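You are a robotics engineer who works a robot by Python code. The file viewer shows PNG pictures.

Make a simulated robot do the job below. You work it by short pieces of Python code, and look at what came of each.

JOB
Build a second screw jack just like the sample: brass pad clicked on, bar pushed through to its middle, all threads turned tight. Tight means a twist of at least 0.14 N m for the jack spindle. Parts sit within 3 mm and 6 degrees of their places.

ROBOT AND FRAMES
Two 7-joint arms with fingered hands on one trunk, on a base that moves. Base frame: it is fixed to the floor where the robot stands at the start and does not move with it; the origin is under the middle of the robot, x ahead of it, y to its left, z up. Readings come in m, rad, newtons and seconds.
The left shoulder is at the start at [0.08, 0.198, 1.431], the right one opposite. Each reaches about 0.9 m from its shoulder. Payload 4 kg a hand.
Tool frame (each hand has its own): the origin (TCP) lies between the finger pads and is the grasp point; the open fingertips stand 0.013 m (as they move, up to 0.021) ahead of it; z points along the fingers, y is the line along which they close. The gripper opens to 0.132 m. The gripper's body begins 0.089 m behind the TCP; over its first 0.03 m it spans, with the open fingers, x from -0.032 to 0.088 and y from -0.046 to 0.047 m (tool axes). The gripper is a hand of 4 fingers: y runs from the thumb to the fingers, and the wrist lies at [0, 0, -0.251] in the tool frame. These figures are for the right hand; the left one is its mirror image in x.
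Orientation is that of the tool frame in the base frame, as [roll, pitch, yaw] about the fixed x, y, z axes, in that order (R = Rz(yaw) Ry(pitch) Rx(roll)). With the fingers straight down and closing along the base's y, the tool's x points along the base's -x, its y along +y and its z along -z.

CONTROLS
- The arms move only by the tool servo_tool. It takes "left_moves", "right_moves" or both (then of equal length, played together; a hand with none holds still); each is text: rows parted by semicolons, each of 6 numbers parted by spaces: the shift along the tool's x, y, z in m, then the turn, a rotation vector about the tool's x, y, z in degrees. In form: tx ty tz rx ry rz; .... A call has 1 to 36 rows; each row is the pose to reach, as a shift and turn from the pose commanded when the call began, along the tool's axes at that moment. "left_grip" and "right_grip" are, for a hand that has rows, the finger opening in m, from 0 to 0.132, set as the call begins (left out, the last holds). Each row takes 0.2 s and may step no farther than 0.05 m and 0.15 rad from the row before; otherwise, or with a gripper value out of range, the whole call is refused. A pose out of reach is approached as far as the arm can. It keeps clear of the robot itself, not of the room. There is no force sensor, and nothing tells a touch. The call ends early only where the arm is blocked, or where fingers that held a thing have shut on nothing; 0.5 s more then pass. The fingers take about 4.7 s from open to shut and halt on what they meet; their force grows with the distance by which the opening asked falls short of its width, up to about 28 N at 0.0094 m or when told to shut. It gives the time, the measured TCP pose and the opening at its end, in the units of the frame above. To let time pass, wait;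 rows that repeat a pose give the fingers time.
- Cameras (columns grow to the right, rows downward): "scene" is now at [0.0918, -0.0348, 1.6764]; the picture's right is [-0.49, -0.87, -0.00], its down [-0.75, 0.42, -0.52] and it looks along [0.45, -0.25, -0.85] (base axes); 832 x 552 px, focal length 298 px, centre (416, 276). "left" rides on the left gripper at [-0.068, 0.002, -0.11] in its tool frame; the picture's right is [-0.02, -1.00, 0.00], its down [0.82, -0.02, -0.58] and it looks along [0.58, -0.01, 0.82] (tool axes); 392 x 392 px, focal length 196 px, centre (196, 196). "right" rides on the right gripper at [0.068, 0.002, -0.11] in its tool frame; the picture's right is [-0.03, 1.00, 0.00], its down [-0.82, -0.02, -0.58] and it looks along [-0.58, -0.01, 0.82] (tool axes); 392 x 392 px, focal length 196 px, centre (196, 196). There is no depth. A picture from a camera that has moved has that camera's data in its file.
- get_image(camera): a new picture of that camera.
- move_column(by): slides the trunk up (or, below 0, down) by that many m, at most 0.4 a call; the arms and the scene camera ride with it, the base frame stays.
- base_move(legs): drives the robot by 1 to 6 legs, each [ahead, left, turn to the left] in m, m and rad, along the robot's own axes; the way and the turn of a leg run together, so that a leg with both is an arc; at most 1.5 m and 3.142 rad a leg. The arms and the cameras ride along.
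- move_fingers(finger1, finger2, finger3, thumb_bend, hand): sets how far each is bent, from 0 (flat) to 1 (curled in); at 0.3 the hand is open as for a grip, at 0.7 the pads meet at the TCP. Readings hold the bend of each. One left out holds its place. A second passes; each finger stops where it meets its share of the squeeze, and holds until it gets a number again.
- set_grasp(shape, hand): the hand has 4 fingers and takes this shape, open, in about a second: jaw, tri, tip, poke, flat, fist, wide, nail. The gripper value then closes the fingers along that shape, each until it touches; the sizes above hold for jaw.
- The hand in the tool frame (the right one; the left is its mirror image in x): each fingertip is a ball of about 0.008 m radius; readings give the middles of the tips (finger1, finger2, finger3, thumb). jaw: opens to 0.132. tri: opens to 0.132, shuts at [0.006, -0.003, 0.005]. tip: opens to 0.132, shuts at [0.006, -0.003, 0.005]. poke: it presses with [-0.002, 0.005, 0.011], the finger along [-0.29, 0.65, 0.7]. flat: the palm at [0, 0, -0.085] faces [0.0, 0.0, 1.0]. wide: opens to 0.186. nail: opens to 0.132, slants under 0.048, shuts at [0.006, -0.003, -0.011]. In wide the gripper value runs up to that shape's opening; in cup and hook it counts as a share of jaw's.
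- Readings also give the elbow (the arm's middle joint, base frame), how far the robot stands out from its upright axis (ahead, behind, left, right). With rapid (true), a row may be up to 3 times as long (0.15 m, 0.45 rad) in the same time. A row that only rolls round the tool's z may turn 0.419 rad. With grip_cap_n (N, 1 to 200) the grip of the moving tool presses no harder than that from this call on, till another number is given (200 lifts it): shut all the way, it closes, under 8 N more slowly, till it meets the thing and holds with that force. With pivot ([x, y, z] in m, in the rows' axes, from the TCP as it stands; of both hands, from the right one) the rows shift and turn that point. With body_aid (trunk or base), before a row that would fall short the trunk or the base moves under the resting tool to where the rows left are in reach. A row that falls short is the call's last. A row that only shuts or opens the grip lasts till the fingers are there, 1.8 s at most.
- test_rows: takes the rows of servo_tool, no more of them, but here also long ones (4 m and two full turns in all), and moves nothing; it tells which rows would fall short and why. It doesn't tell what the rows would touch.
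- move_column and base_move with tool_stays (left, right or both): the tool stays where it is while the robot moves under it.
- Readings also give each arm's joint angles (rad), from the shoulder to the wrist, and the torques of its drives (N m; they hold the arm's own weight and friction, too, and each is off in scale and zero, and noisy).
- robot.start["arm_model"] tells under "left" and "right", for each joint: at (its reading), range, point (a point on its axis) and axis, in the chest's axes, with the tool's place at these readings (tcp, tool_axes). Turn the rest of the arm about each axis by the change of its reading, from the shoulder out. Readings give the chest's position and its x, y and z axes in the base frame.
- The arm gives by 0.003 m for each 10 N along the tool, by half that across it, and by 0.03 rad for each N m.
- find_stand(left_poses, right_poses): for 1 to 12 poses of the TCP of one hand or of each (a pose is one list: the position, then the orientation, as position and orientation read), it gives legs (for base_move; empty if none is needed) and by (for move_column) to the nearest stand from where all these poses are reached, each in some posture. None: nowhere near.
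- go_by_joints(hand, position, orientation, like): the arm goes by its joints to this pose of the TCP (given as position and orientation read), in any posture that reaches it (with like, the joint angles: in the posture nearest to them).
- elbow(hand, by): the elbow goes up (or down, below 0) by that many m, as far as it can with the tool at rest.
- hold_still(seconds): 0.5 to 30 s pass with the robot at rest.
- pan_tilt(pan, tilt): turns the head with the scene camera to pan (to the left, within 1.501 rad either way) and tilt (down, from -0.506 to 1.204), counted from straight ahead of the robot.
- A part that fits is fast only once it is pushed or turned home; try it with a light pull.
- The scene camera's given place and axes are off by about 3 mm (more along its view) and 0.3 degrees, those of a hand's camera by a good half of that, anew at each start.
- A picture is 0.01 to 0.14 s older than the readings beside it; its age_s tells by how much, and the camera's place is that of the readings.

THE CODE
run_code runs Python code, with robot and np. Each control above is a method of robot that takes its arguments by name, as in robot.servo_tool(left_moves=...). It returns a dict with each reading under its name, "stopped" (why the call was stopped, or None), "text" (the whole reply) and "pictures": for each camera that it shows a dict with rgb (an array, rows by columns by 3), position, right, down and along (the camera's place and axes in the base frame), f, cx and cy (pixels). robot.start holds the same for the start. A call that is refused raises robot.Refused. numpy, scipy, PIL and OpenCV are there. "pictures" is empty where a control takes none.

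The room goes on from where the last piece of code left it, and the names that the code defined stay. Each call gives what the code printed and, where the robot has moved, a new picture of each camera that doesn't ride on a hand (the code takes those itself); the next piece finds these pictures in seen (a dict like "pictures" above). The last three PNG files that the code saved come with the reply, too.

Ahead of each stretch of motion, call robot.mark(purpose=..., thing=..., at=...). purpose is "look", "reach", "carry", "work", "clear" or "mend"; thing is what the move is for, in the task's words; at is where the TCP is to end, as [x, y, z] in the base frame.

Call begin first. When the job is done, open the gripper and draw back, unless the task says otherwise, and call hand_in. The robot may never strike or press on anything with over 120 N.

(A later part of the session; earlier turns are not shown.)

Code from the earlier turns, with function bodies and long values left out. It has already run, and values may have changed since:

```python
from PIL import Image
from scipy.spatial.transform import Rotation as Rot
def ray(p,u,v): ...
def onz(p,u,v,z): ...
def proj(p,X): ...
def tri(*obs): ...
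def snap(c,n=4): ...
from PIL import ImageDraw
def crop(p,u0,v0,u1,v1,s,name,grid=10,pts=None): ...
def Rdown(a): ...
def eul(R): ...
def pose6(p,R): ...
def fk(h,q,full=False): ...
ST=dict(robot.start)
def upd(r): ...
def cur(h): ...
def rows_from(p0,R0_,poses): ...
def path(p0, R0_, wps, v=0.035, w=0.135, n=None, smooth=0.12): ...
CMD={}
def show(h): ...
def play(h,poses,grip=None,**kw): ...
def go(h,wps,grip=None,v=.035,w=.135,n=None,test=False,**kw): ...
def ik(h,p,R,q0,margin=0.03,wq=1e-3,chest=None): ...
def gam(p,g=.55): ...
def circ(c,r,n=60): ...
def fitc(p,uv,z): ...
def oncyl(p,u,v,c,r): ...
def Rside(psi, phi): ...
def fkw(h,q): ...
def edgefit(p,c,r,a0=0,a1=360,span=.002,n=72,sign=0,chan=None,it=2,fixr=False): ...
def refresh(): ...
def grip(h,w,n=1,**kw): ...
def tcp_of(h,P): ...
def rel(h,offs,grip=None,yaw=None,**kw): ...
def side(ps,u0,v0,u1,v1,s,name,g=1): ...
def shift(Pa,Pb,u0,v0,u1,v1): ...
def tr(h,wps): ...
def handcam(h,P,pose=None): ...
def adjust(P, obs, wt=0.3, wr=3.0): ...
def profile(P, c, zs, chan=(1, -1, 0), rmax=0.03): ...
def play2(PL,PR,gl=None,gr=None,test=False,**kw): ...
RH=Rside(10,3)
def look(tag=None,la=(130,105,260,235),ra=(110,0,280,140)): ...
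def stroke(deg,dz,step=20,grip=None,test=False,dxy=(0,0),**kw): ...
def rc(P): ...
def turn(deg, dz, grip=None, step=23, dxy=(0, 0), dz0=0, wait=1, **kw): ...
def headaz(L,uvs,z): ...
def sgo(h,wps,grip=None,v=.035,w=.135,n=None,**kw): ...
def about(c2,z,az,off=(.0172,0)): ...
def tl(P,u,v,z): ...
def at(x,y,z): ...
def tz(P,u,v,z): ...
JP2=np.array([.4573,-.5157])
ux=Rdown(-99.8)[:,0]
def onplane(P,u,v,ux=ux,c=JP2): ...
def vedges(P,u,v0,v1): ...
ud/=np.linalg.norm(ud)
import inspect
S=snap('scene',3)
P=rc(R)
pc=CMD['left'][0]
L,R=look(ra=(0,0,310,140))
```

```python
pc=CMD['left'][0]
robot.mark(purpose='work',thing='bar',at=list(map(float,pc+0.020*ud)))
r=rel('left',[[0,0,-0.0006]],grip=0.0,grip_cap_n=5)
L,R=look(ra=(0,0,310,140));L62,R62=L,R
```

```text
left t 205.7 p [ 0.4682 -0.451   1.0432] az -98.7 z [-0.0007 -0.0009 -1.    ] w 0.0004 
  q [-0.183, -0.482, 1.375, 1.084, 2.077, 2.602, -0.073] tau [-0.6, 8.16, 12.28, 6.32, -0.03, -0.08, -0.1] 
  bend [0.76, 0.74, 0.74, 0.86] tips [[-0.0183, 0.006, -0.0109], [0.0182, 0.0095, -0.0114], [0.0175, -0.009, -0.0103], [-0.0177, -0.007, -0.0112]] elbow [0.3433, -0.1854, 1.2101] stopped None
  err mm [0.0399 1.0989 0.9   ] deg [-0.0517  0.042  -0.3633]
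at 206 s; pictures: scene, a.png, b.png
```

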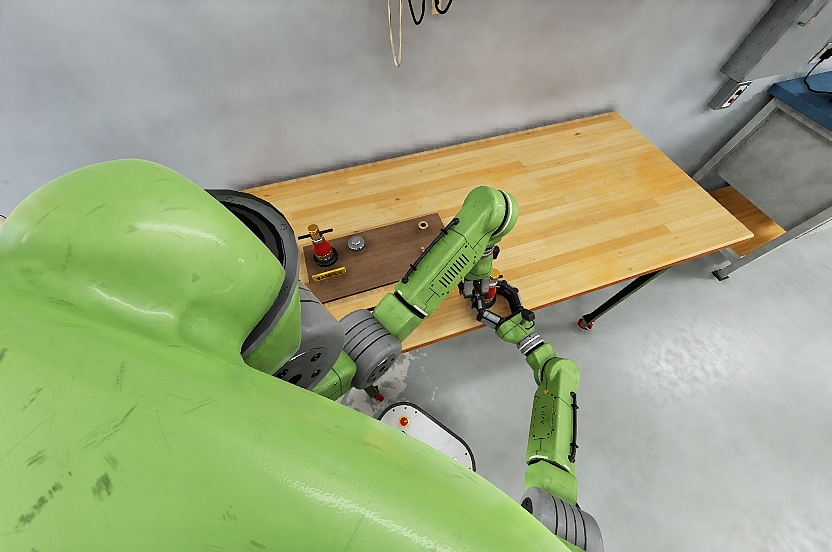

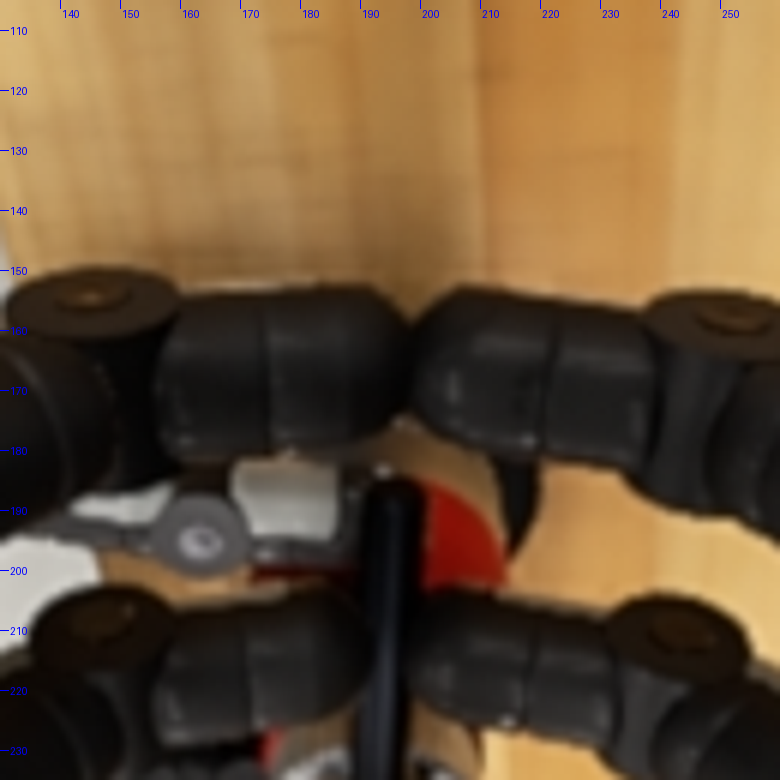

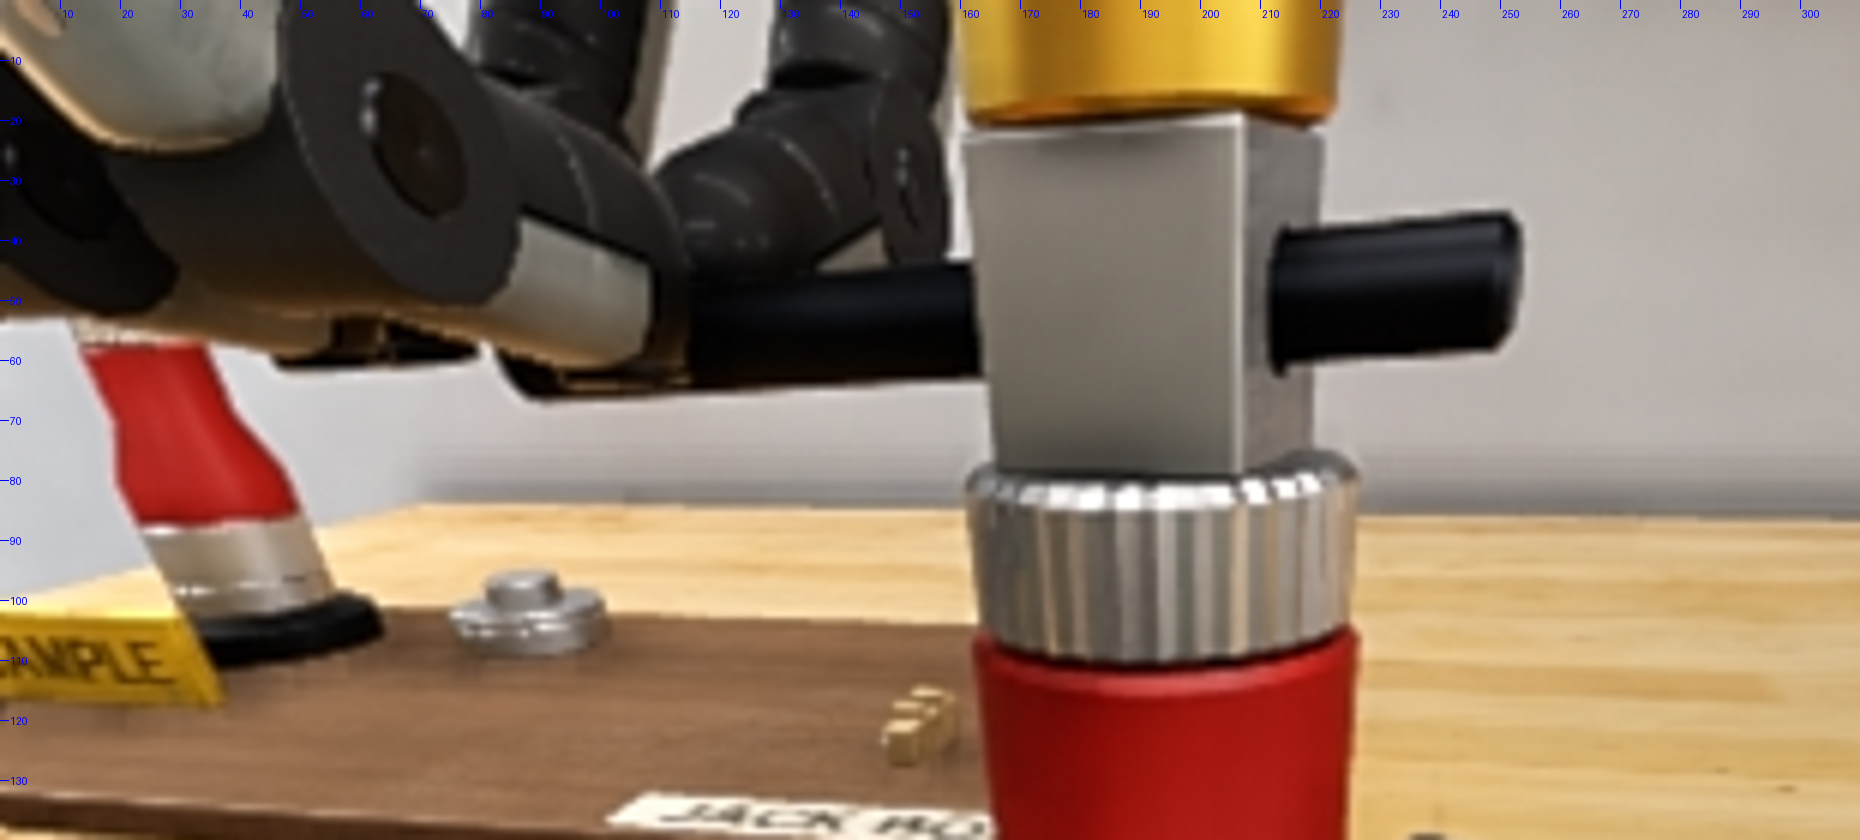

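```python
P=rc(R)
for uv in [(251,47),(249,58),(88,66),(83,56)]: print(uv,onplane(P,*uv))
def barpts(s0,s1,z0,z1,c=JP2,ux=ux):
    n=np.array([-ux[1],ux[0],0]);out=[]
    for s,z in [(s0,z0),(s1,z1)]:
        for a in np.linspace(0,2*np.pi,24,endpoint=False):
            out.append(np.r_[c,z]+s*ux+0.004*(np.cos(a)*n+np.sin(a)*np.array([0,0,1])))
    for sx in (-1,1):
        for sy in (-1,1):
            for z in np.linspace(1.037,1.056,6): out.append(np.r_[c,z]+0.01*sx*ux+0.01*sy*n)
    return np.array(out)
crop(P,60,0,310,120,7,'a.png',10,pts=barpts(-0.0645,0.0255,1.0447,1.0478))
```

```text
(251, 47) [0.0261 1.0478]
(249, 58) [0.0258 1.0441]
(88, 66) [-0.0636  1.041 ]
(83, 56) [-0.065   1.0457]
at 206 s; pictures: a.png
```

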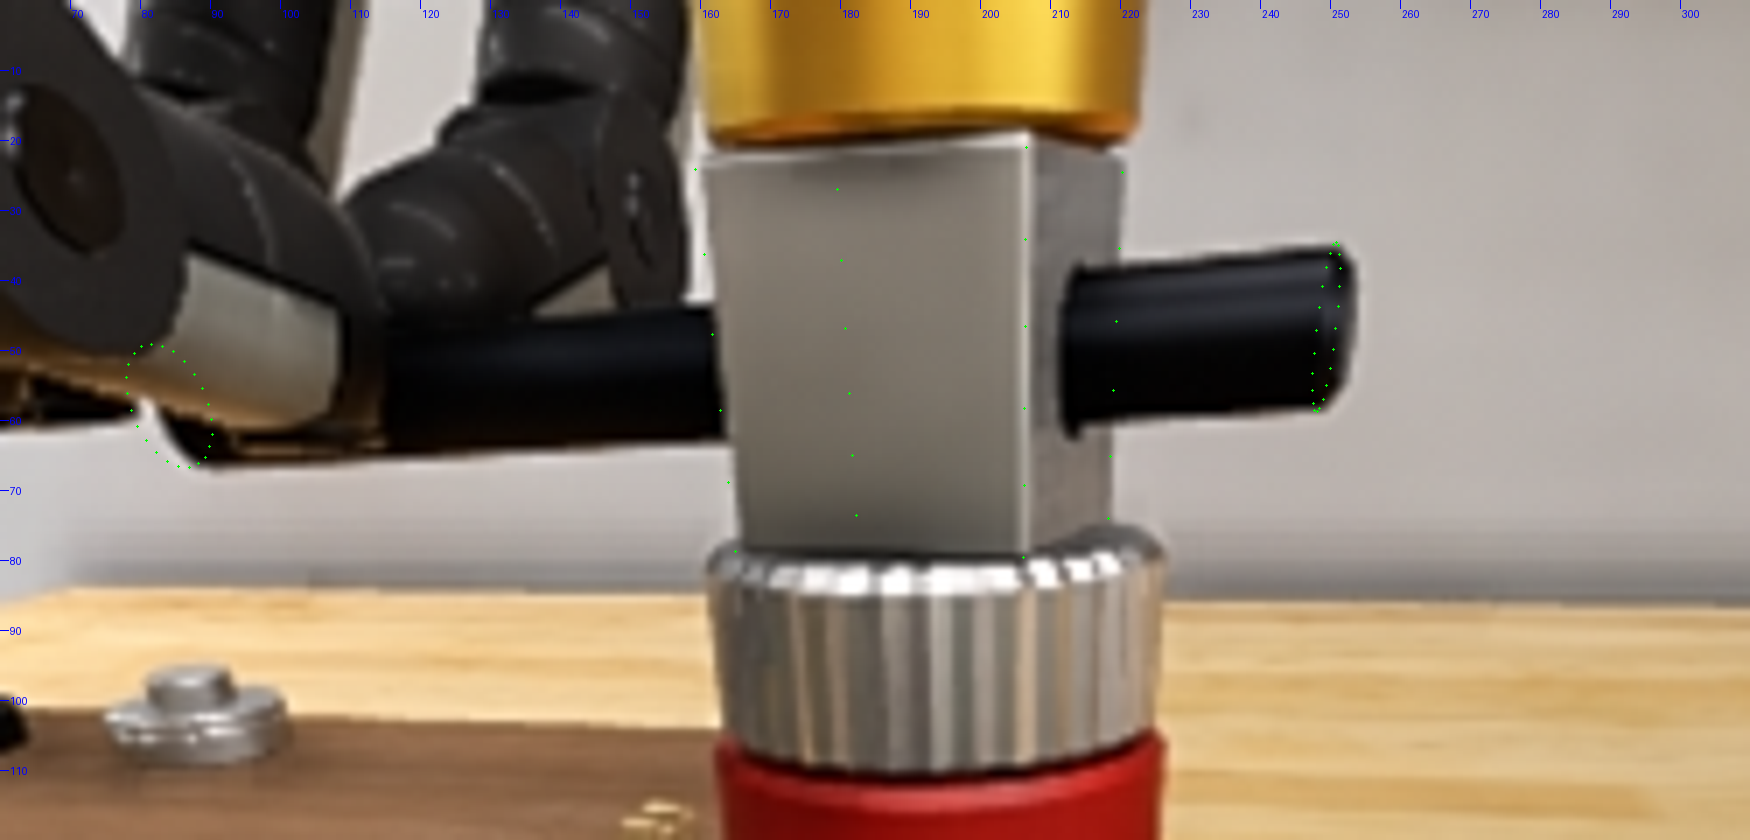

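```python
r=rel('left',[s*ud+[0,0,0.0003*s/0.0186] for s in (0.003,0.008,0.013,0.017,0.0186)])
L,R=look(ra=(0,0,310,140));L63,R63=L,R
P=rc(R)
crop(P,80,0,340,120,7,'b.png',10,pts=barpts(-0.045,0.045,1.046,1.048))
```

```text
left t 207.2 p [ 0.4659 -0.4692  1.0426] az -98.7 z [-0.001  -0.0029 -1.    ] w 0.0005 
  q [-0.211, -0.407, 1.339, 1.042, 2.082, 2.597, -0.044] tau [-0.67, 9.27, 12.3, 5.79, 0.21, -0.07, -0.05] 
  bend [0.76, 0.74, 0.74, 0.86] tips [[-0.0183, 0.006, -0.0109], [0.0178, 0.0089, -0.011], [0.0179, -0.0088, -0.011], [-0.0177, -0.007, -0.0112]] elbow [0.3471, -0.1958, 1.2078] stopped None
  err mm [0.9757 1.2153 0.    ] deg [-0.165   0.0589 -0.3634]
at 207 s; pictures: scene, a.png, b.png
```

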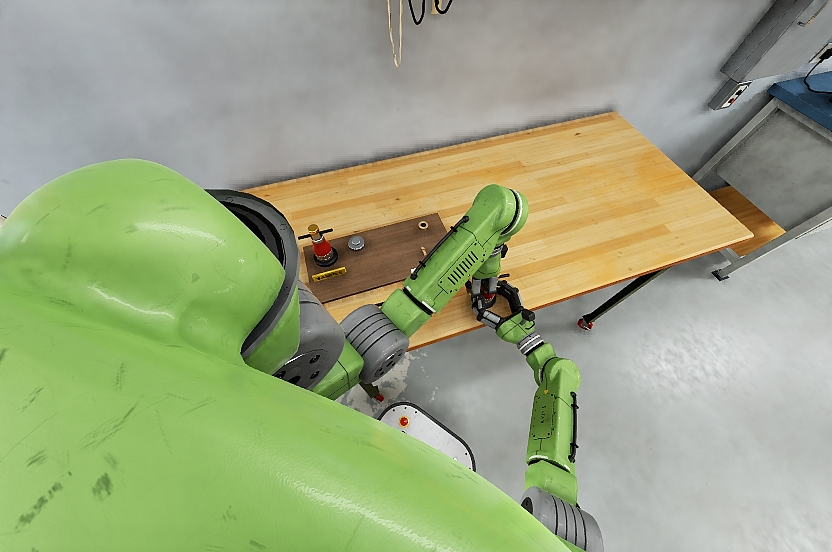

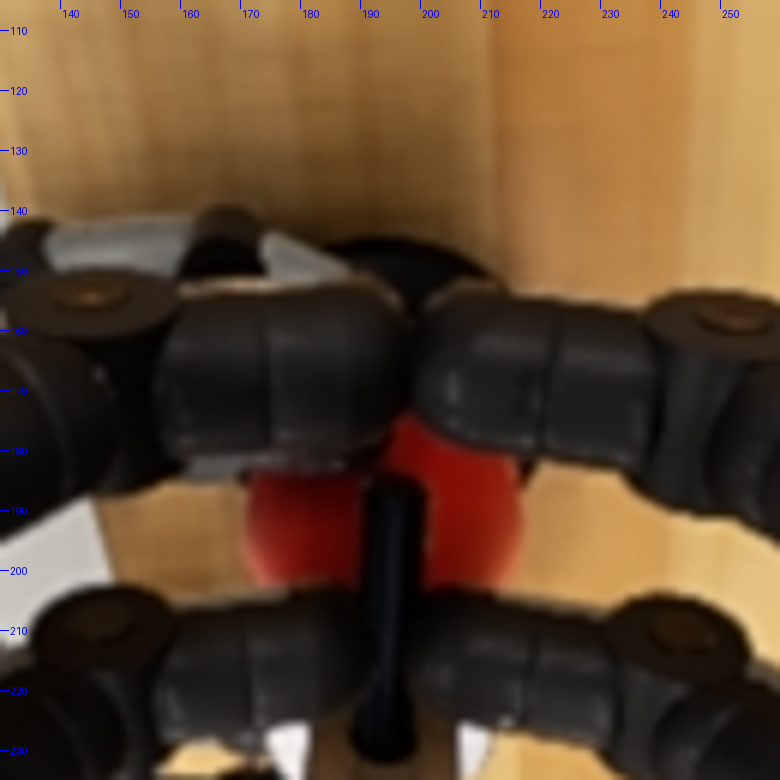

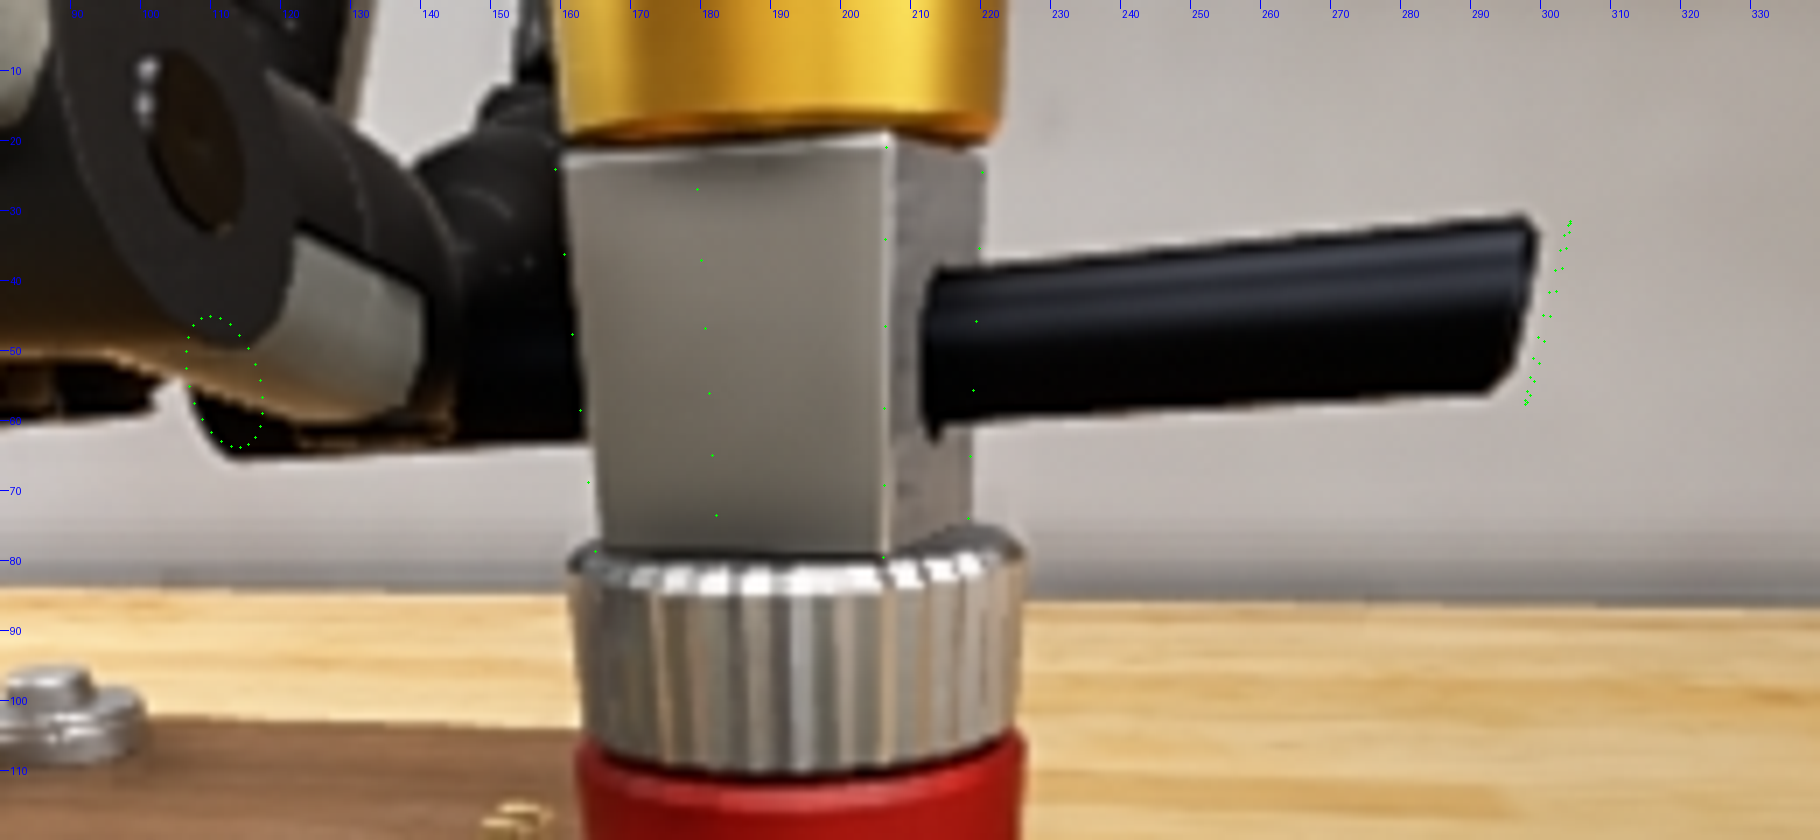

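```python
import re
names=[k for k in globals() if re.fullmatch(r'R\d+[a-z]?',k) and isinstance(globals()[k],dict)]
names.sort(key=lambda k:int(re.findall(r'\d+',k)[0]))
print(names)
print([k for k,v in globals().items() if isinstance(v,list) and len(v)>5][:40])
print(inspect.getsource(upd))
sel=names[-24:]
W,H=90,120
im=Image.new('RGB',(W*8*2,H*3*2))
for i,k in enumerate(sel):
    t=Image.fromarray(globals()[k]['rgb'][0:H,148:148+W]).resize((W*2,H*2),Image.BICUBIC);ImageDraw.Draw(t).text((2,2),k,fill=(0,0,255));im.paste(t,((i%8)*W*2,(i//8)*H*2))
im.save('a.png')
```

```text
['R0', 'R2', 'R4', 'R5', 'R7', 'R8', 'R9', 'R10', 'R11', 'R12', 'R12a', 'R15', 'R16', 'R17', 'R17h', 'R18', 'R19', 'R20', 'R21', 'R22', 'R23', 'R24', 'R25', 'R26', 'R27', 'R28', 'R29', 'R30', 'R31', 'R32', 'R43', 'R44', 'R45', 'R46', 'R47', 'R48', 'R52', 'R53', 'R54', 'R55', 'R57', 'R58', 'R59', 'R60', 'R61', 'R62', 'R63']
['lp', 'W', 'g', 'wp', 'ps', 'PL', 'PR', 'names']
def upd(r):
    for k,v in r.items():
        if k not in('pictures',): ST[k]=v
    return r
at 207 s; pictures: a.png
```

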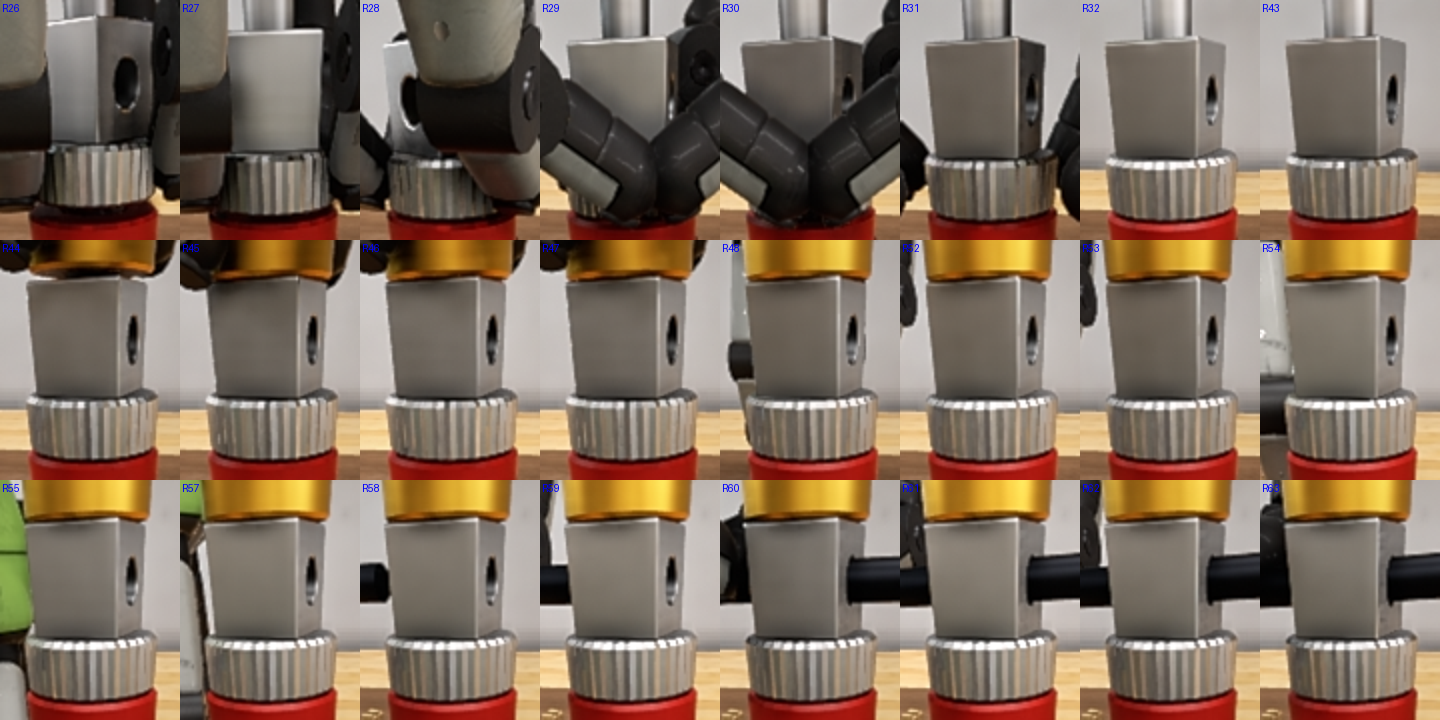

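```python
for n in (27,28,29,30,31,32):
    for s in 'LR':
        k=s+str(n)
        if k in globals() and isinstance(globals()[k],dict) and 'tcp' in globals()[k]:
            p,Rm=globals()[k]['tcp']
            ref=Rdown(np.degrees(np.arctan2(Rm[1,0],Rm[0,0]))) if s=='L' else RH
            print(k,p,'az %.2f'%np.degrees(np.arctan2(Rm[1,0],Rm[0,0])),np.degrees(Rot.from_matrix(Rm@ref.T).as_rotvec()))
print(robot.start['arm_model']['left'])
print({k:v for k,v in ST.items() if 'chest' in k})
im=Image.new('RGB',(392*3,392*2))
for i,n in enumerate((29,30,31)):
    im.paste(Image.fromarray(globals()['L%d'%n]['rgb']),(392*i,0));im.paste(Image.fromarray(globals()['R%d'%n]['rgb']),(392*i,392))
im.resize((392*3*3//2,392*3),Image.BICUBIC).save('a.png')
```

```text
L27 [ 0.4712 -0.4733  1.04  ] az 112.01 [0.1466 0.0959 0.0001]
R27 [ 0.4701 -0.4765  0.9797] az 13.35 [-0.0845 -0.3429  0.283 ]
L28 [ 0.4707 -0.4762  1.0414] az -108.46 [-0.4058  0.4129 -0.0012]
R28 [ 0.4679 -0.4764  0.9796] az 17.36 [-0.2486 -0.4468  0.2877]
L29 [ 0.4695 -0.4764  1.041 ] az -158.02 [-0.245   0.2101  0.0004]
R29 [ 0.4681 -0.4764  0.9796] az 16.56 [-0.262  -0.2713  0.2873]
L30 [ 0.4702 -0.4741  1.0398] az -170.00 [-0.3454  0.1136  0.0005]
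R30 [ 0.4682 -0.4765  0.9796] az 17.30 [-0.2799 -0.3365  0.288 ]
L31 [ 0.4723 -0.4732  1.04  ] az -170.17 [-0.2299 -0.2143 -0.0004]
R31 [ 0.4683 -0.4768  0.9795] az 12.83 [-0.0708 -0.281   0.3397]
L32 [ 0.5976 -0.3619  1.1116] az -167.13 [-0.089  -0.0203 -0.    ]
R32 [ 0.4683 -0.4768  0.9795] az 13.06 [-0.073  -0.2817  0.5117]
{'at': [-0.58259, 0.17261, 0.44035, 1.37357, 2.05931, 2.6241, -2.07031], 'range': [[-1.8675, 1.8675], [-1.15192, 2.16421], [-0.45379, 1.65806], [0.03491, 2.56563], [-2.86234, 2.86234], [-2.86234, 2.86234], [-3.00197, 3.00197]], 'point': [[0.0779, 0.1989, 0.1001], [0.078, 0.1988, 0.0001], [0.1024, 0.1828, -0.1653], [0.2078, 0.1133, -0.2817], [0.2946, 0.0562, -0.2751], [0.4529, -0.0482, -0.191], [0.4531, -0.0484, -0.261]], 'axis': [[-0.0014, 0.0009, 1.0], [-0.5502, -0.8351, 0.0], [-0.5502, -0.8351, 0.0], [-0.5502, -0.8351, 0.0], [-0.7634, 0.5029, -0.4054], [-0.4171, 0.7615, 0.4962], [-0.0026, 0.0038, 1.0]], 'slides': [False, False, False, False, False, False, False], 'tcp': [0.4536, -0.0491, -0.4423], 'tool_axes': [[-1.0, -0.0013, -0.0026], [-0.0013, 1.0, -0.0038], [0.0026, -0.0038, -1.0]]}
{'chest position': [0.107, -0.1621, 1.433], 'chest axes': [[0.5763, -0.8173, -0.0005], [0.8173, 0.5763, -0.0008], [0.0009, 0.0001, 1.0]]}
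at 207 s; pictures: a.png
```

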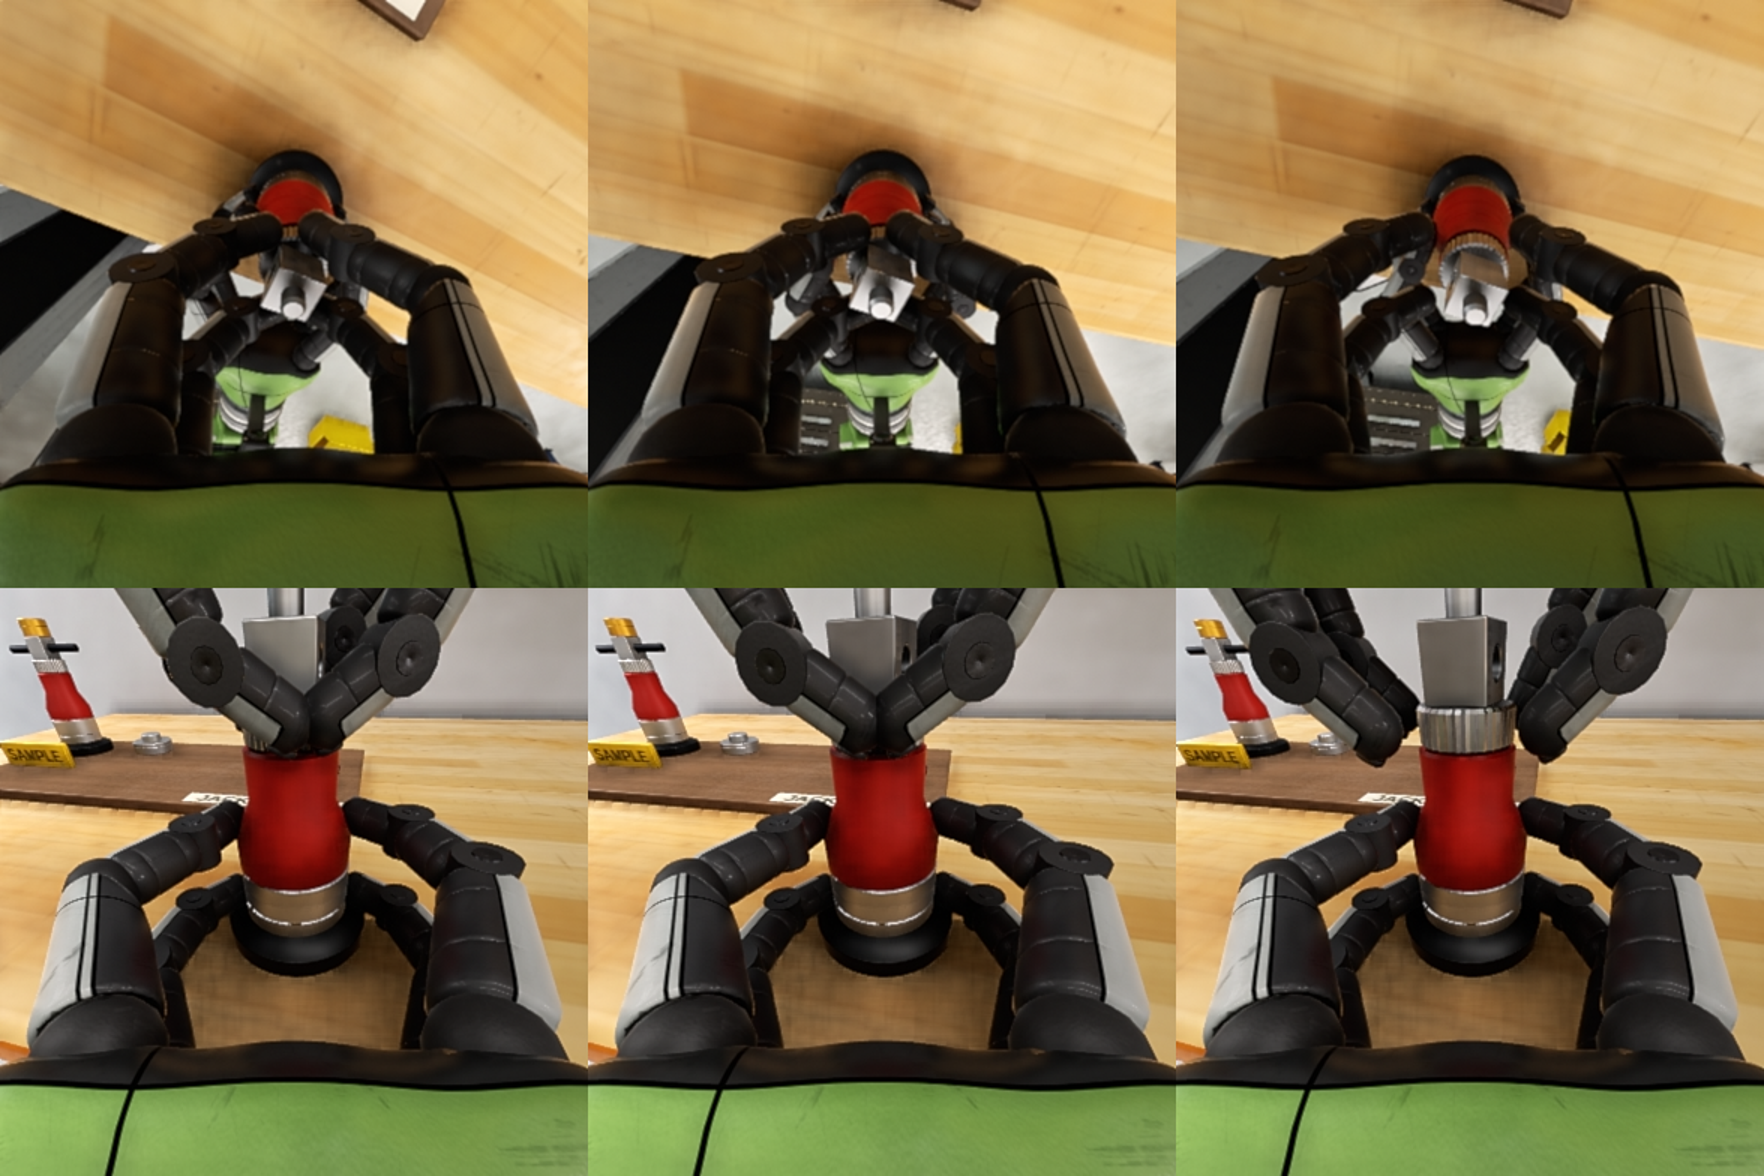

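```python
r=rel('left',[0.0012*ud])
L,R=look(ra=(0,0,310,140));L64,R64=L,R
P=rc(R)
crop(P,80,0,340,120,7,'b.png',10,pts=barpts(-0.045,0.045,1.046,1.048))
c=CMD['left']
tgt=np.r_[JP2,1.037]
poses=path(*c,[(tgt,Rdown(-99.8)),(tgt,Rdown(-175))],.035,.135,None)
print(robot.test_rows(left_moves=rows_from(*c,poses))['text'])
print(np.linalg.norm(P['position'][:2]-JP2),P['position'])
```

```text
left t 207.9 p [ 0.4649 -0.4698  1.0433] az -98.6 z [-0.001  -0.0029 -1.    ] w 0.0005 
  q [-0.213, -0.401, 1.337, 1.04, 2.082, 2.597, -0.04] tau [-0.47, 9.48, 11.84, 5.92, 0.38, 0.08, -0.1] 
  bend [0.76, 0.74, 0.74, 0.86] tips [[-0.0183, 0.006, -0.0109], [0.0178, 0.0089, -0.011], [0.0179, -0.0088, -0.011], [-0.0177, -0.007, -0.0112]] elbow [0.3507, -0.1981, 1.2077] stopped None
  err mm [0.1844 1.797  0.7   ] deg [-0.165   0.0589 -0.3061]
every row is in reach
left fingertips at the last pose, as now bent (base frame): [[0.474, -0.507, 1.048], [0.438, -0.507, 1.047], [0.44, -0.525, 1.048], [0.475, -0.52, 1.048]]
0.11085908396051374 [ 0.3486 -0.5377  1.0491]
at 208 s; pictures: scene, a.png, b.png
```

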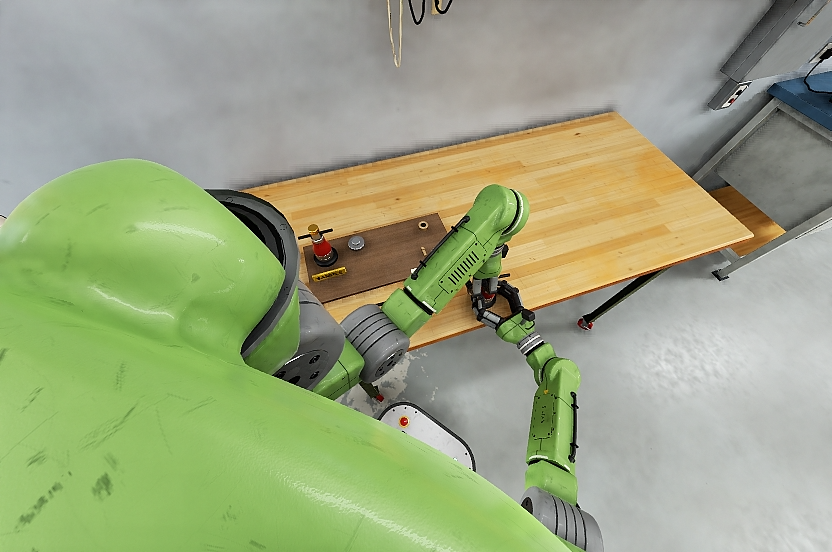

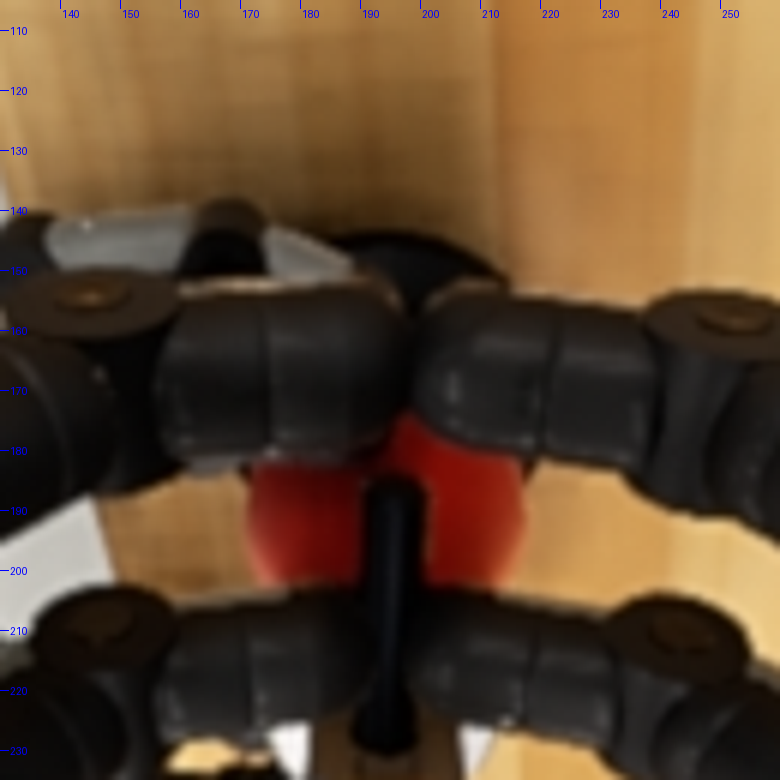

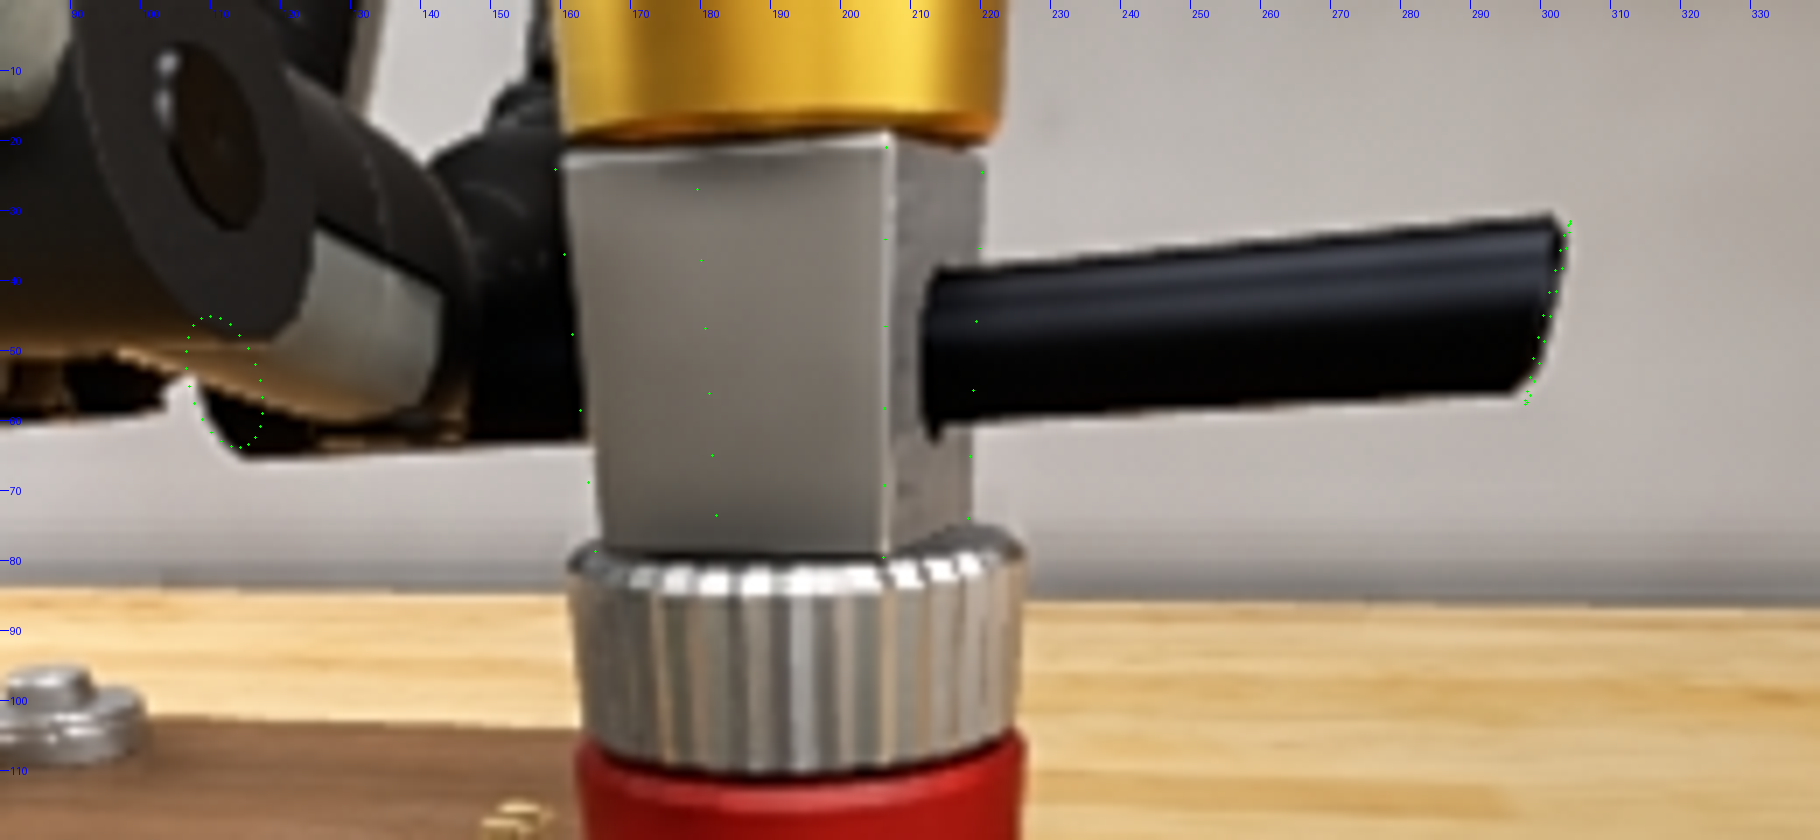

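```python
tgt=np.r_[JP2-np.array([0.0001,0.0014]),1.037]
robot.mark(purpose='reach',thing='bar',at=list(map(float,tgt)))
pc,Rc=CMD['left']
fs=[0.12,0.38,0.68,0.9,1.0,1.0];azs=[-98.5,-100,-104,-111,-118.5,-124]
poses=[(pc,Rc)]+[(pc+(tgt-pc)*f,Rdown(a)) for f,a in zip(fs,azs)]
nn=np.array([-ux[1],ux[0],0])
for p_,R_ in poses:
    T=np.array([p_+R_@[sx*.018,sy*.031,-.011] for sx in(-1,1) for sy in(-1,1)])-np.r_[JP2,0]
    print(np.hypot(T[:,0],T[:,1]).min().round(4),np.abs(T@nn).min().round(4))
r=play('left',poses,grip=0.046)
L,R=look(la=(100,100,290,290),ra=(40,0,350,140));L65,R65=L,R
```

```text
0.0402 0.0303
0.0369 0.0304
0.0322 0.0309
0.0304 0.0296
0.0339 0.0268
0.0347 0.0235
0.0346 0.0208
left t 210.2 p [ 0.4565 -0.5175  1.0358] az -124.2 z [-0.0029 -0.0053 -1.    ] w 0.0474 
  q [-0.271, -0.222, 1.267, 0.88, 2.171, 2.482, -0.339] tau [-0.31, 10.97, 12.92, 6.95, -0.07, -0.04, -0.01] 
  bend [0.6, 0.6, 0.6, 0.42] tips [[-0.0178, 0.0306, -0.0099], [0.018, 0.0309, -0.011], [0.018, -0.0312, -0.0106], [-0.0179, -0.0313, -0.0111]] elbow [0.3549, -0.2322, 1.2168] stopped None
  err mm [-0.7 -0.4 -1.2] deg [-0.3038  0.1645 -0.1599]
at 210 s; pictures: scene, a.png, b.png
```

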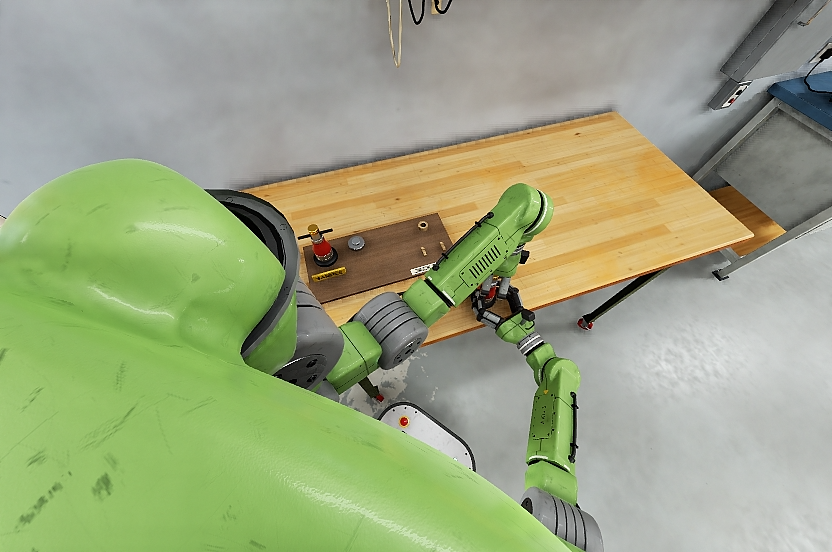

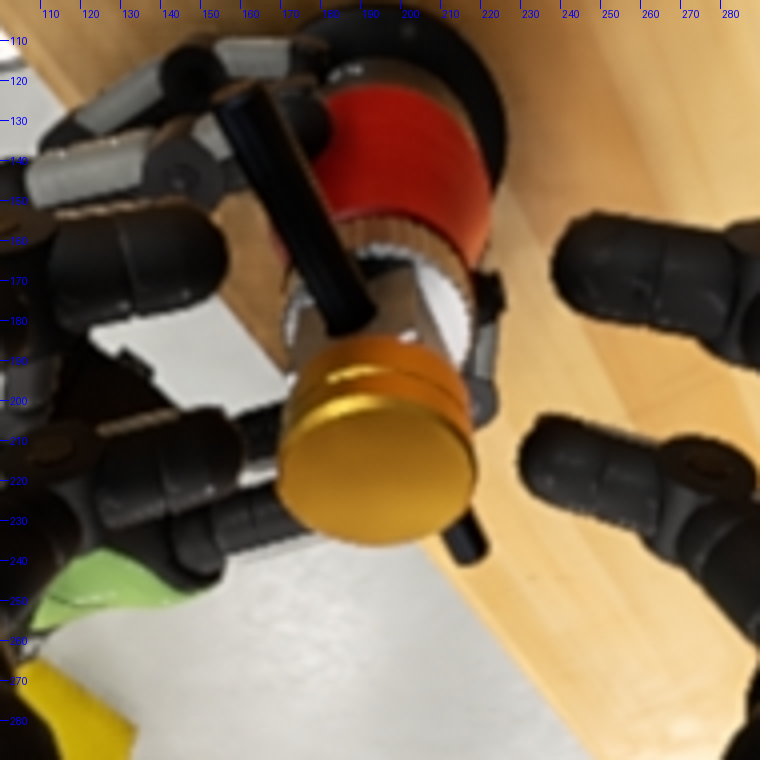

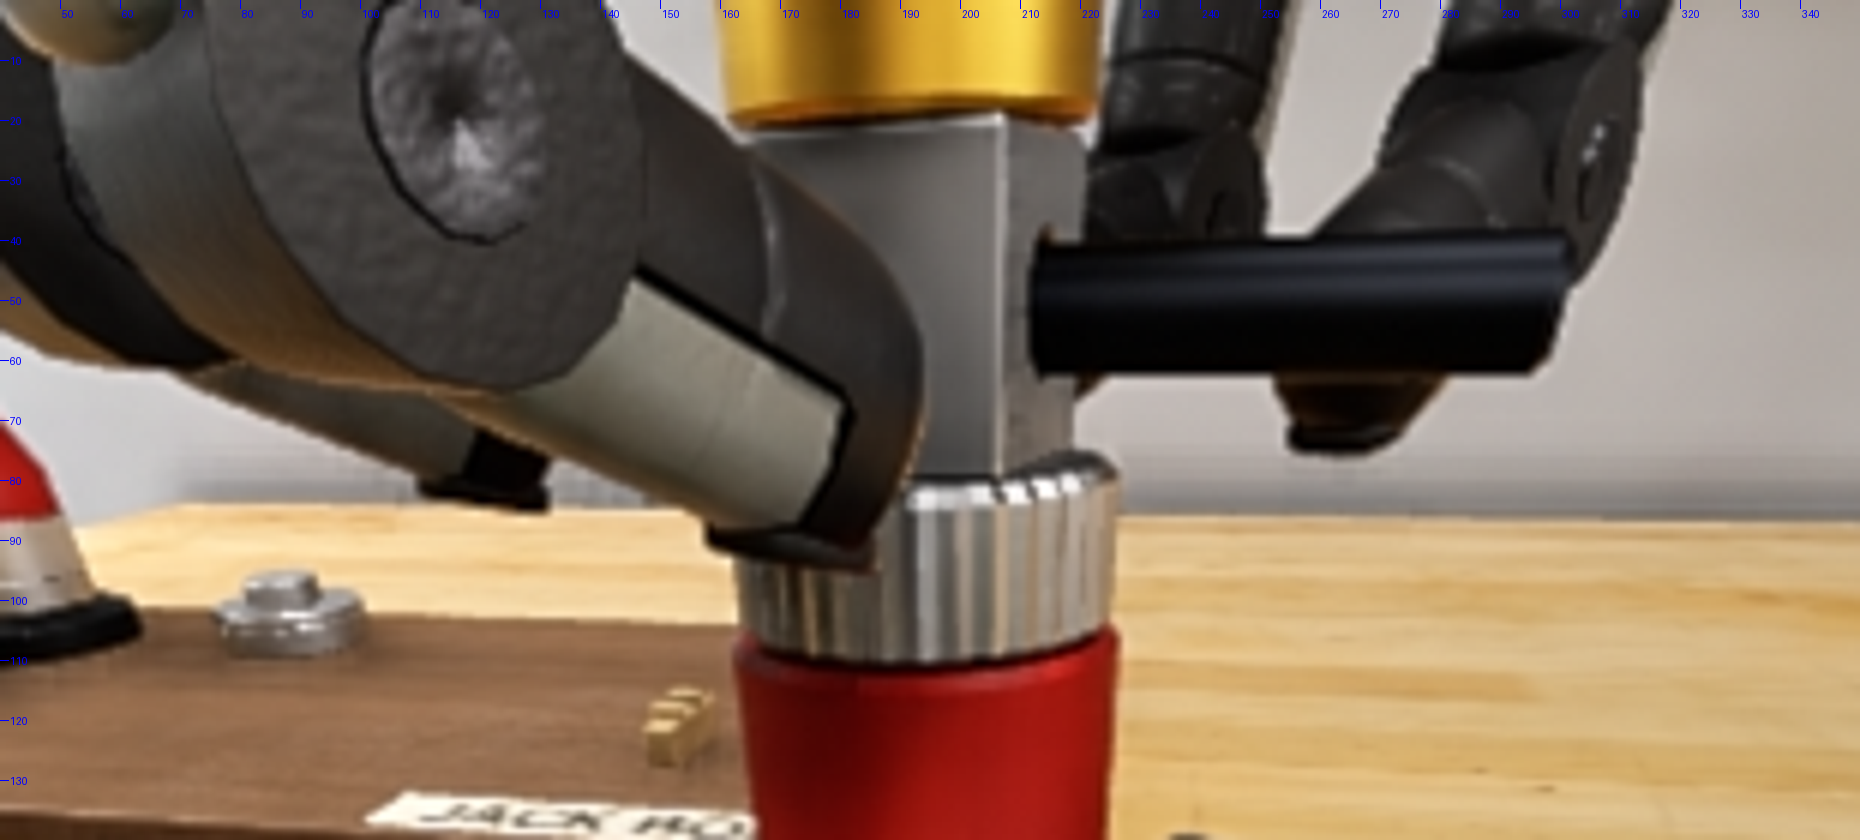

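```python
p_,R_=L['tcp']
zb=-(1.047-p_[2]);zp=-(1.071-p_[2])
print('rear',tz(L,159.5,126.5,zb),'front',tz(L,217.5,237,zb))
E=np.array([tz(L,u,v,zp) for u,v in [(169,219),(218.7,220),(194,236.5),(194,201.5)]]);print(E,E.mean(0))
print('axis model',R_.T@(np.r_[JP2,1.047]-p_))
ring=np.array([[JP2[0]+.013*np.cos(a),JP2[1]+.013*np.sin(a),1.071] for a in np.linspace(0,2*np.pi,36)])
crop(L,140,110,250,250,8,'a.png',10,pts=np.r_[barpts(-0.045,0.045,1.047,1.047)[:48],ring])
```

```text
rear [-0.0396  0.0194 -0.0112] front [ 0.0381 -0.0161 -0.0112]
[[-0.0003  0.0142 -0.0352]
 [-0.0002 -0.0112 -0.0352]
 [ 0.0123  0.0012 -0.0352]
 [-0.0117  0.0016 -0.0352]] [ 0.      0.0015 -0.0352]
axis model [-0.0019  0.0003 -0.0112]
at 210 s; pictures: a.png
```

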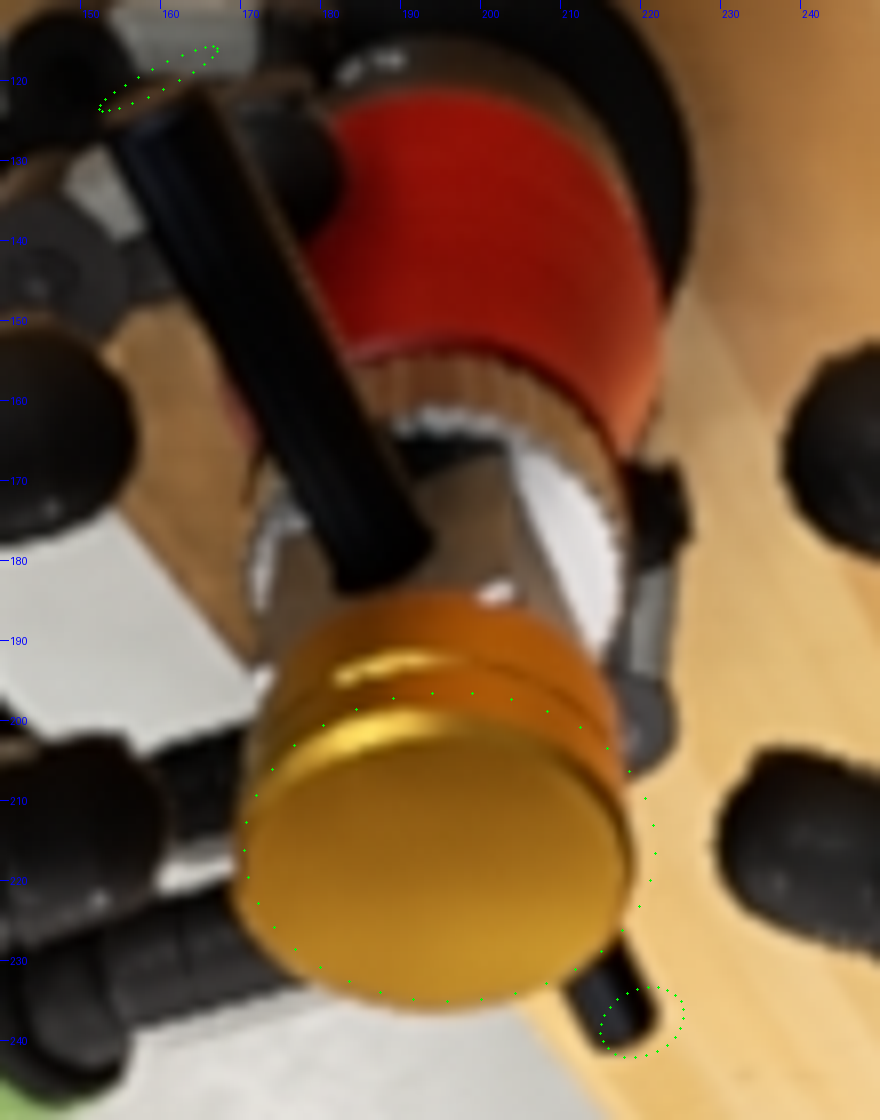

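```python
robot.mark(purpose='work',thing='jack spindle',at=list(map(float,tgt)))
d=CMD['left'][1]@[0,0.0008,0]
r=turn(-28,0,step=7,dxy=d[:2],grip_cap_n=200)
show('right')
L,R=look(la=(100,100,290,290),ra=(40,0,350,270));L66,R66=L,R
```

```text
left t 211.9 p [ 0.4565 -0.516   1.0367] az -151.9 z [-0.0005 -0.0032 -1.    ] w 0.0482 
  q [-0.272, -0.262, 1.377, 0.764, 2.236, 2.398, -0.757] tau [-0.99, 10.42, 12.76, 6.98, 0.0, -0.13, -0.35] 
  bend [0.58, 0.6, 0.59, 0.43] tips [[-0.018, 0.0325, -0.0111], [0.018, 0.0309, -0.011], [0.0184, -0.0339, -0.0113], [-0.0179, -0.0305, -0.0097]] elbow [0.3546, -0.2312, 1.2294] stopped None
  err mm [-0.0368  0.6526 -0.3   ] deg [-0.185   0.0313  0.109 ]
right t 211.9 p [ 0.4548 -0.516   0.9793] az 14.2 z [ 0.9833  0.1762 -0.0457] w 0.0414 
  q [-0.169, -0.321, 0.606, 0.962, 2.053, -1.154, -0.049] tau [1.46, 6.4, 7.16, 5.23, 0.35, 0.72, -0.05] 
  bend [0.6, 0.59, 0.58, 0.57] tips [[0.0188, 0.0252, 0.0045], [-0.0184, 0.0277, 0.0037], [-0.0182, -0.0285, 0.0046], [0.0193, -0.0269, 0.0034]] elbow [0.0096, -0.3598, 1.1261] stopped None
at 212 s; pictures: scene, a.png, b.png
```

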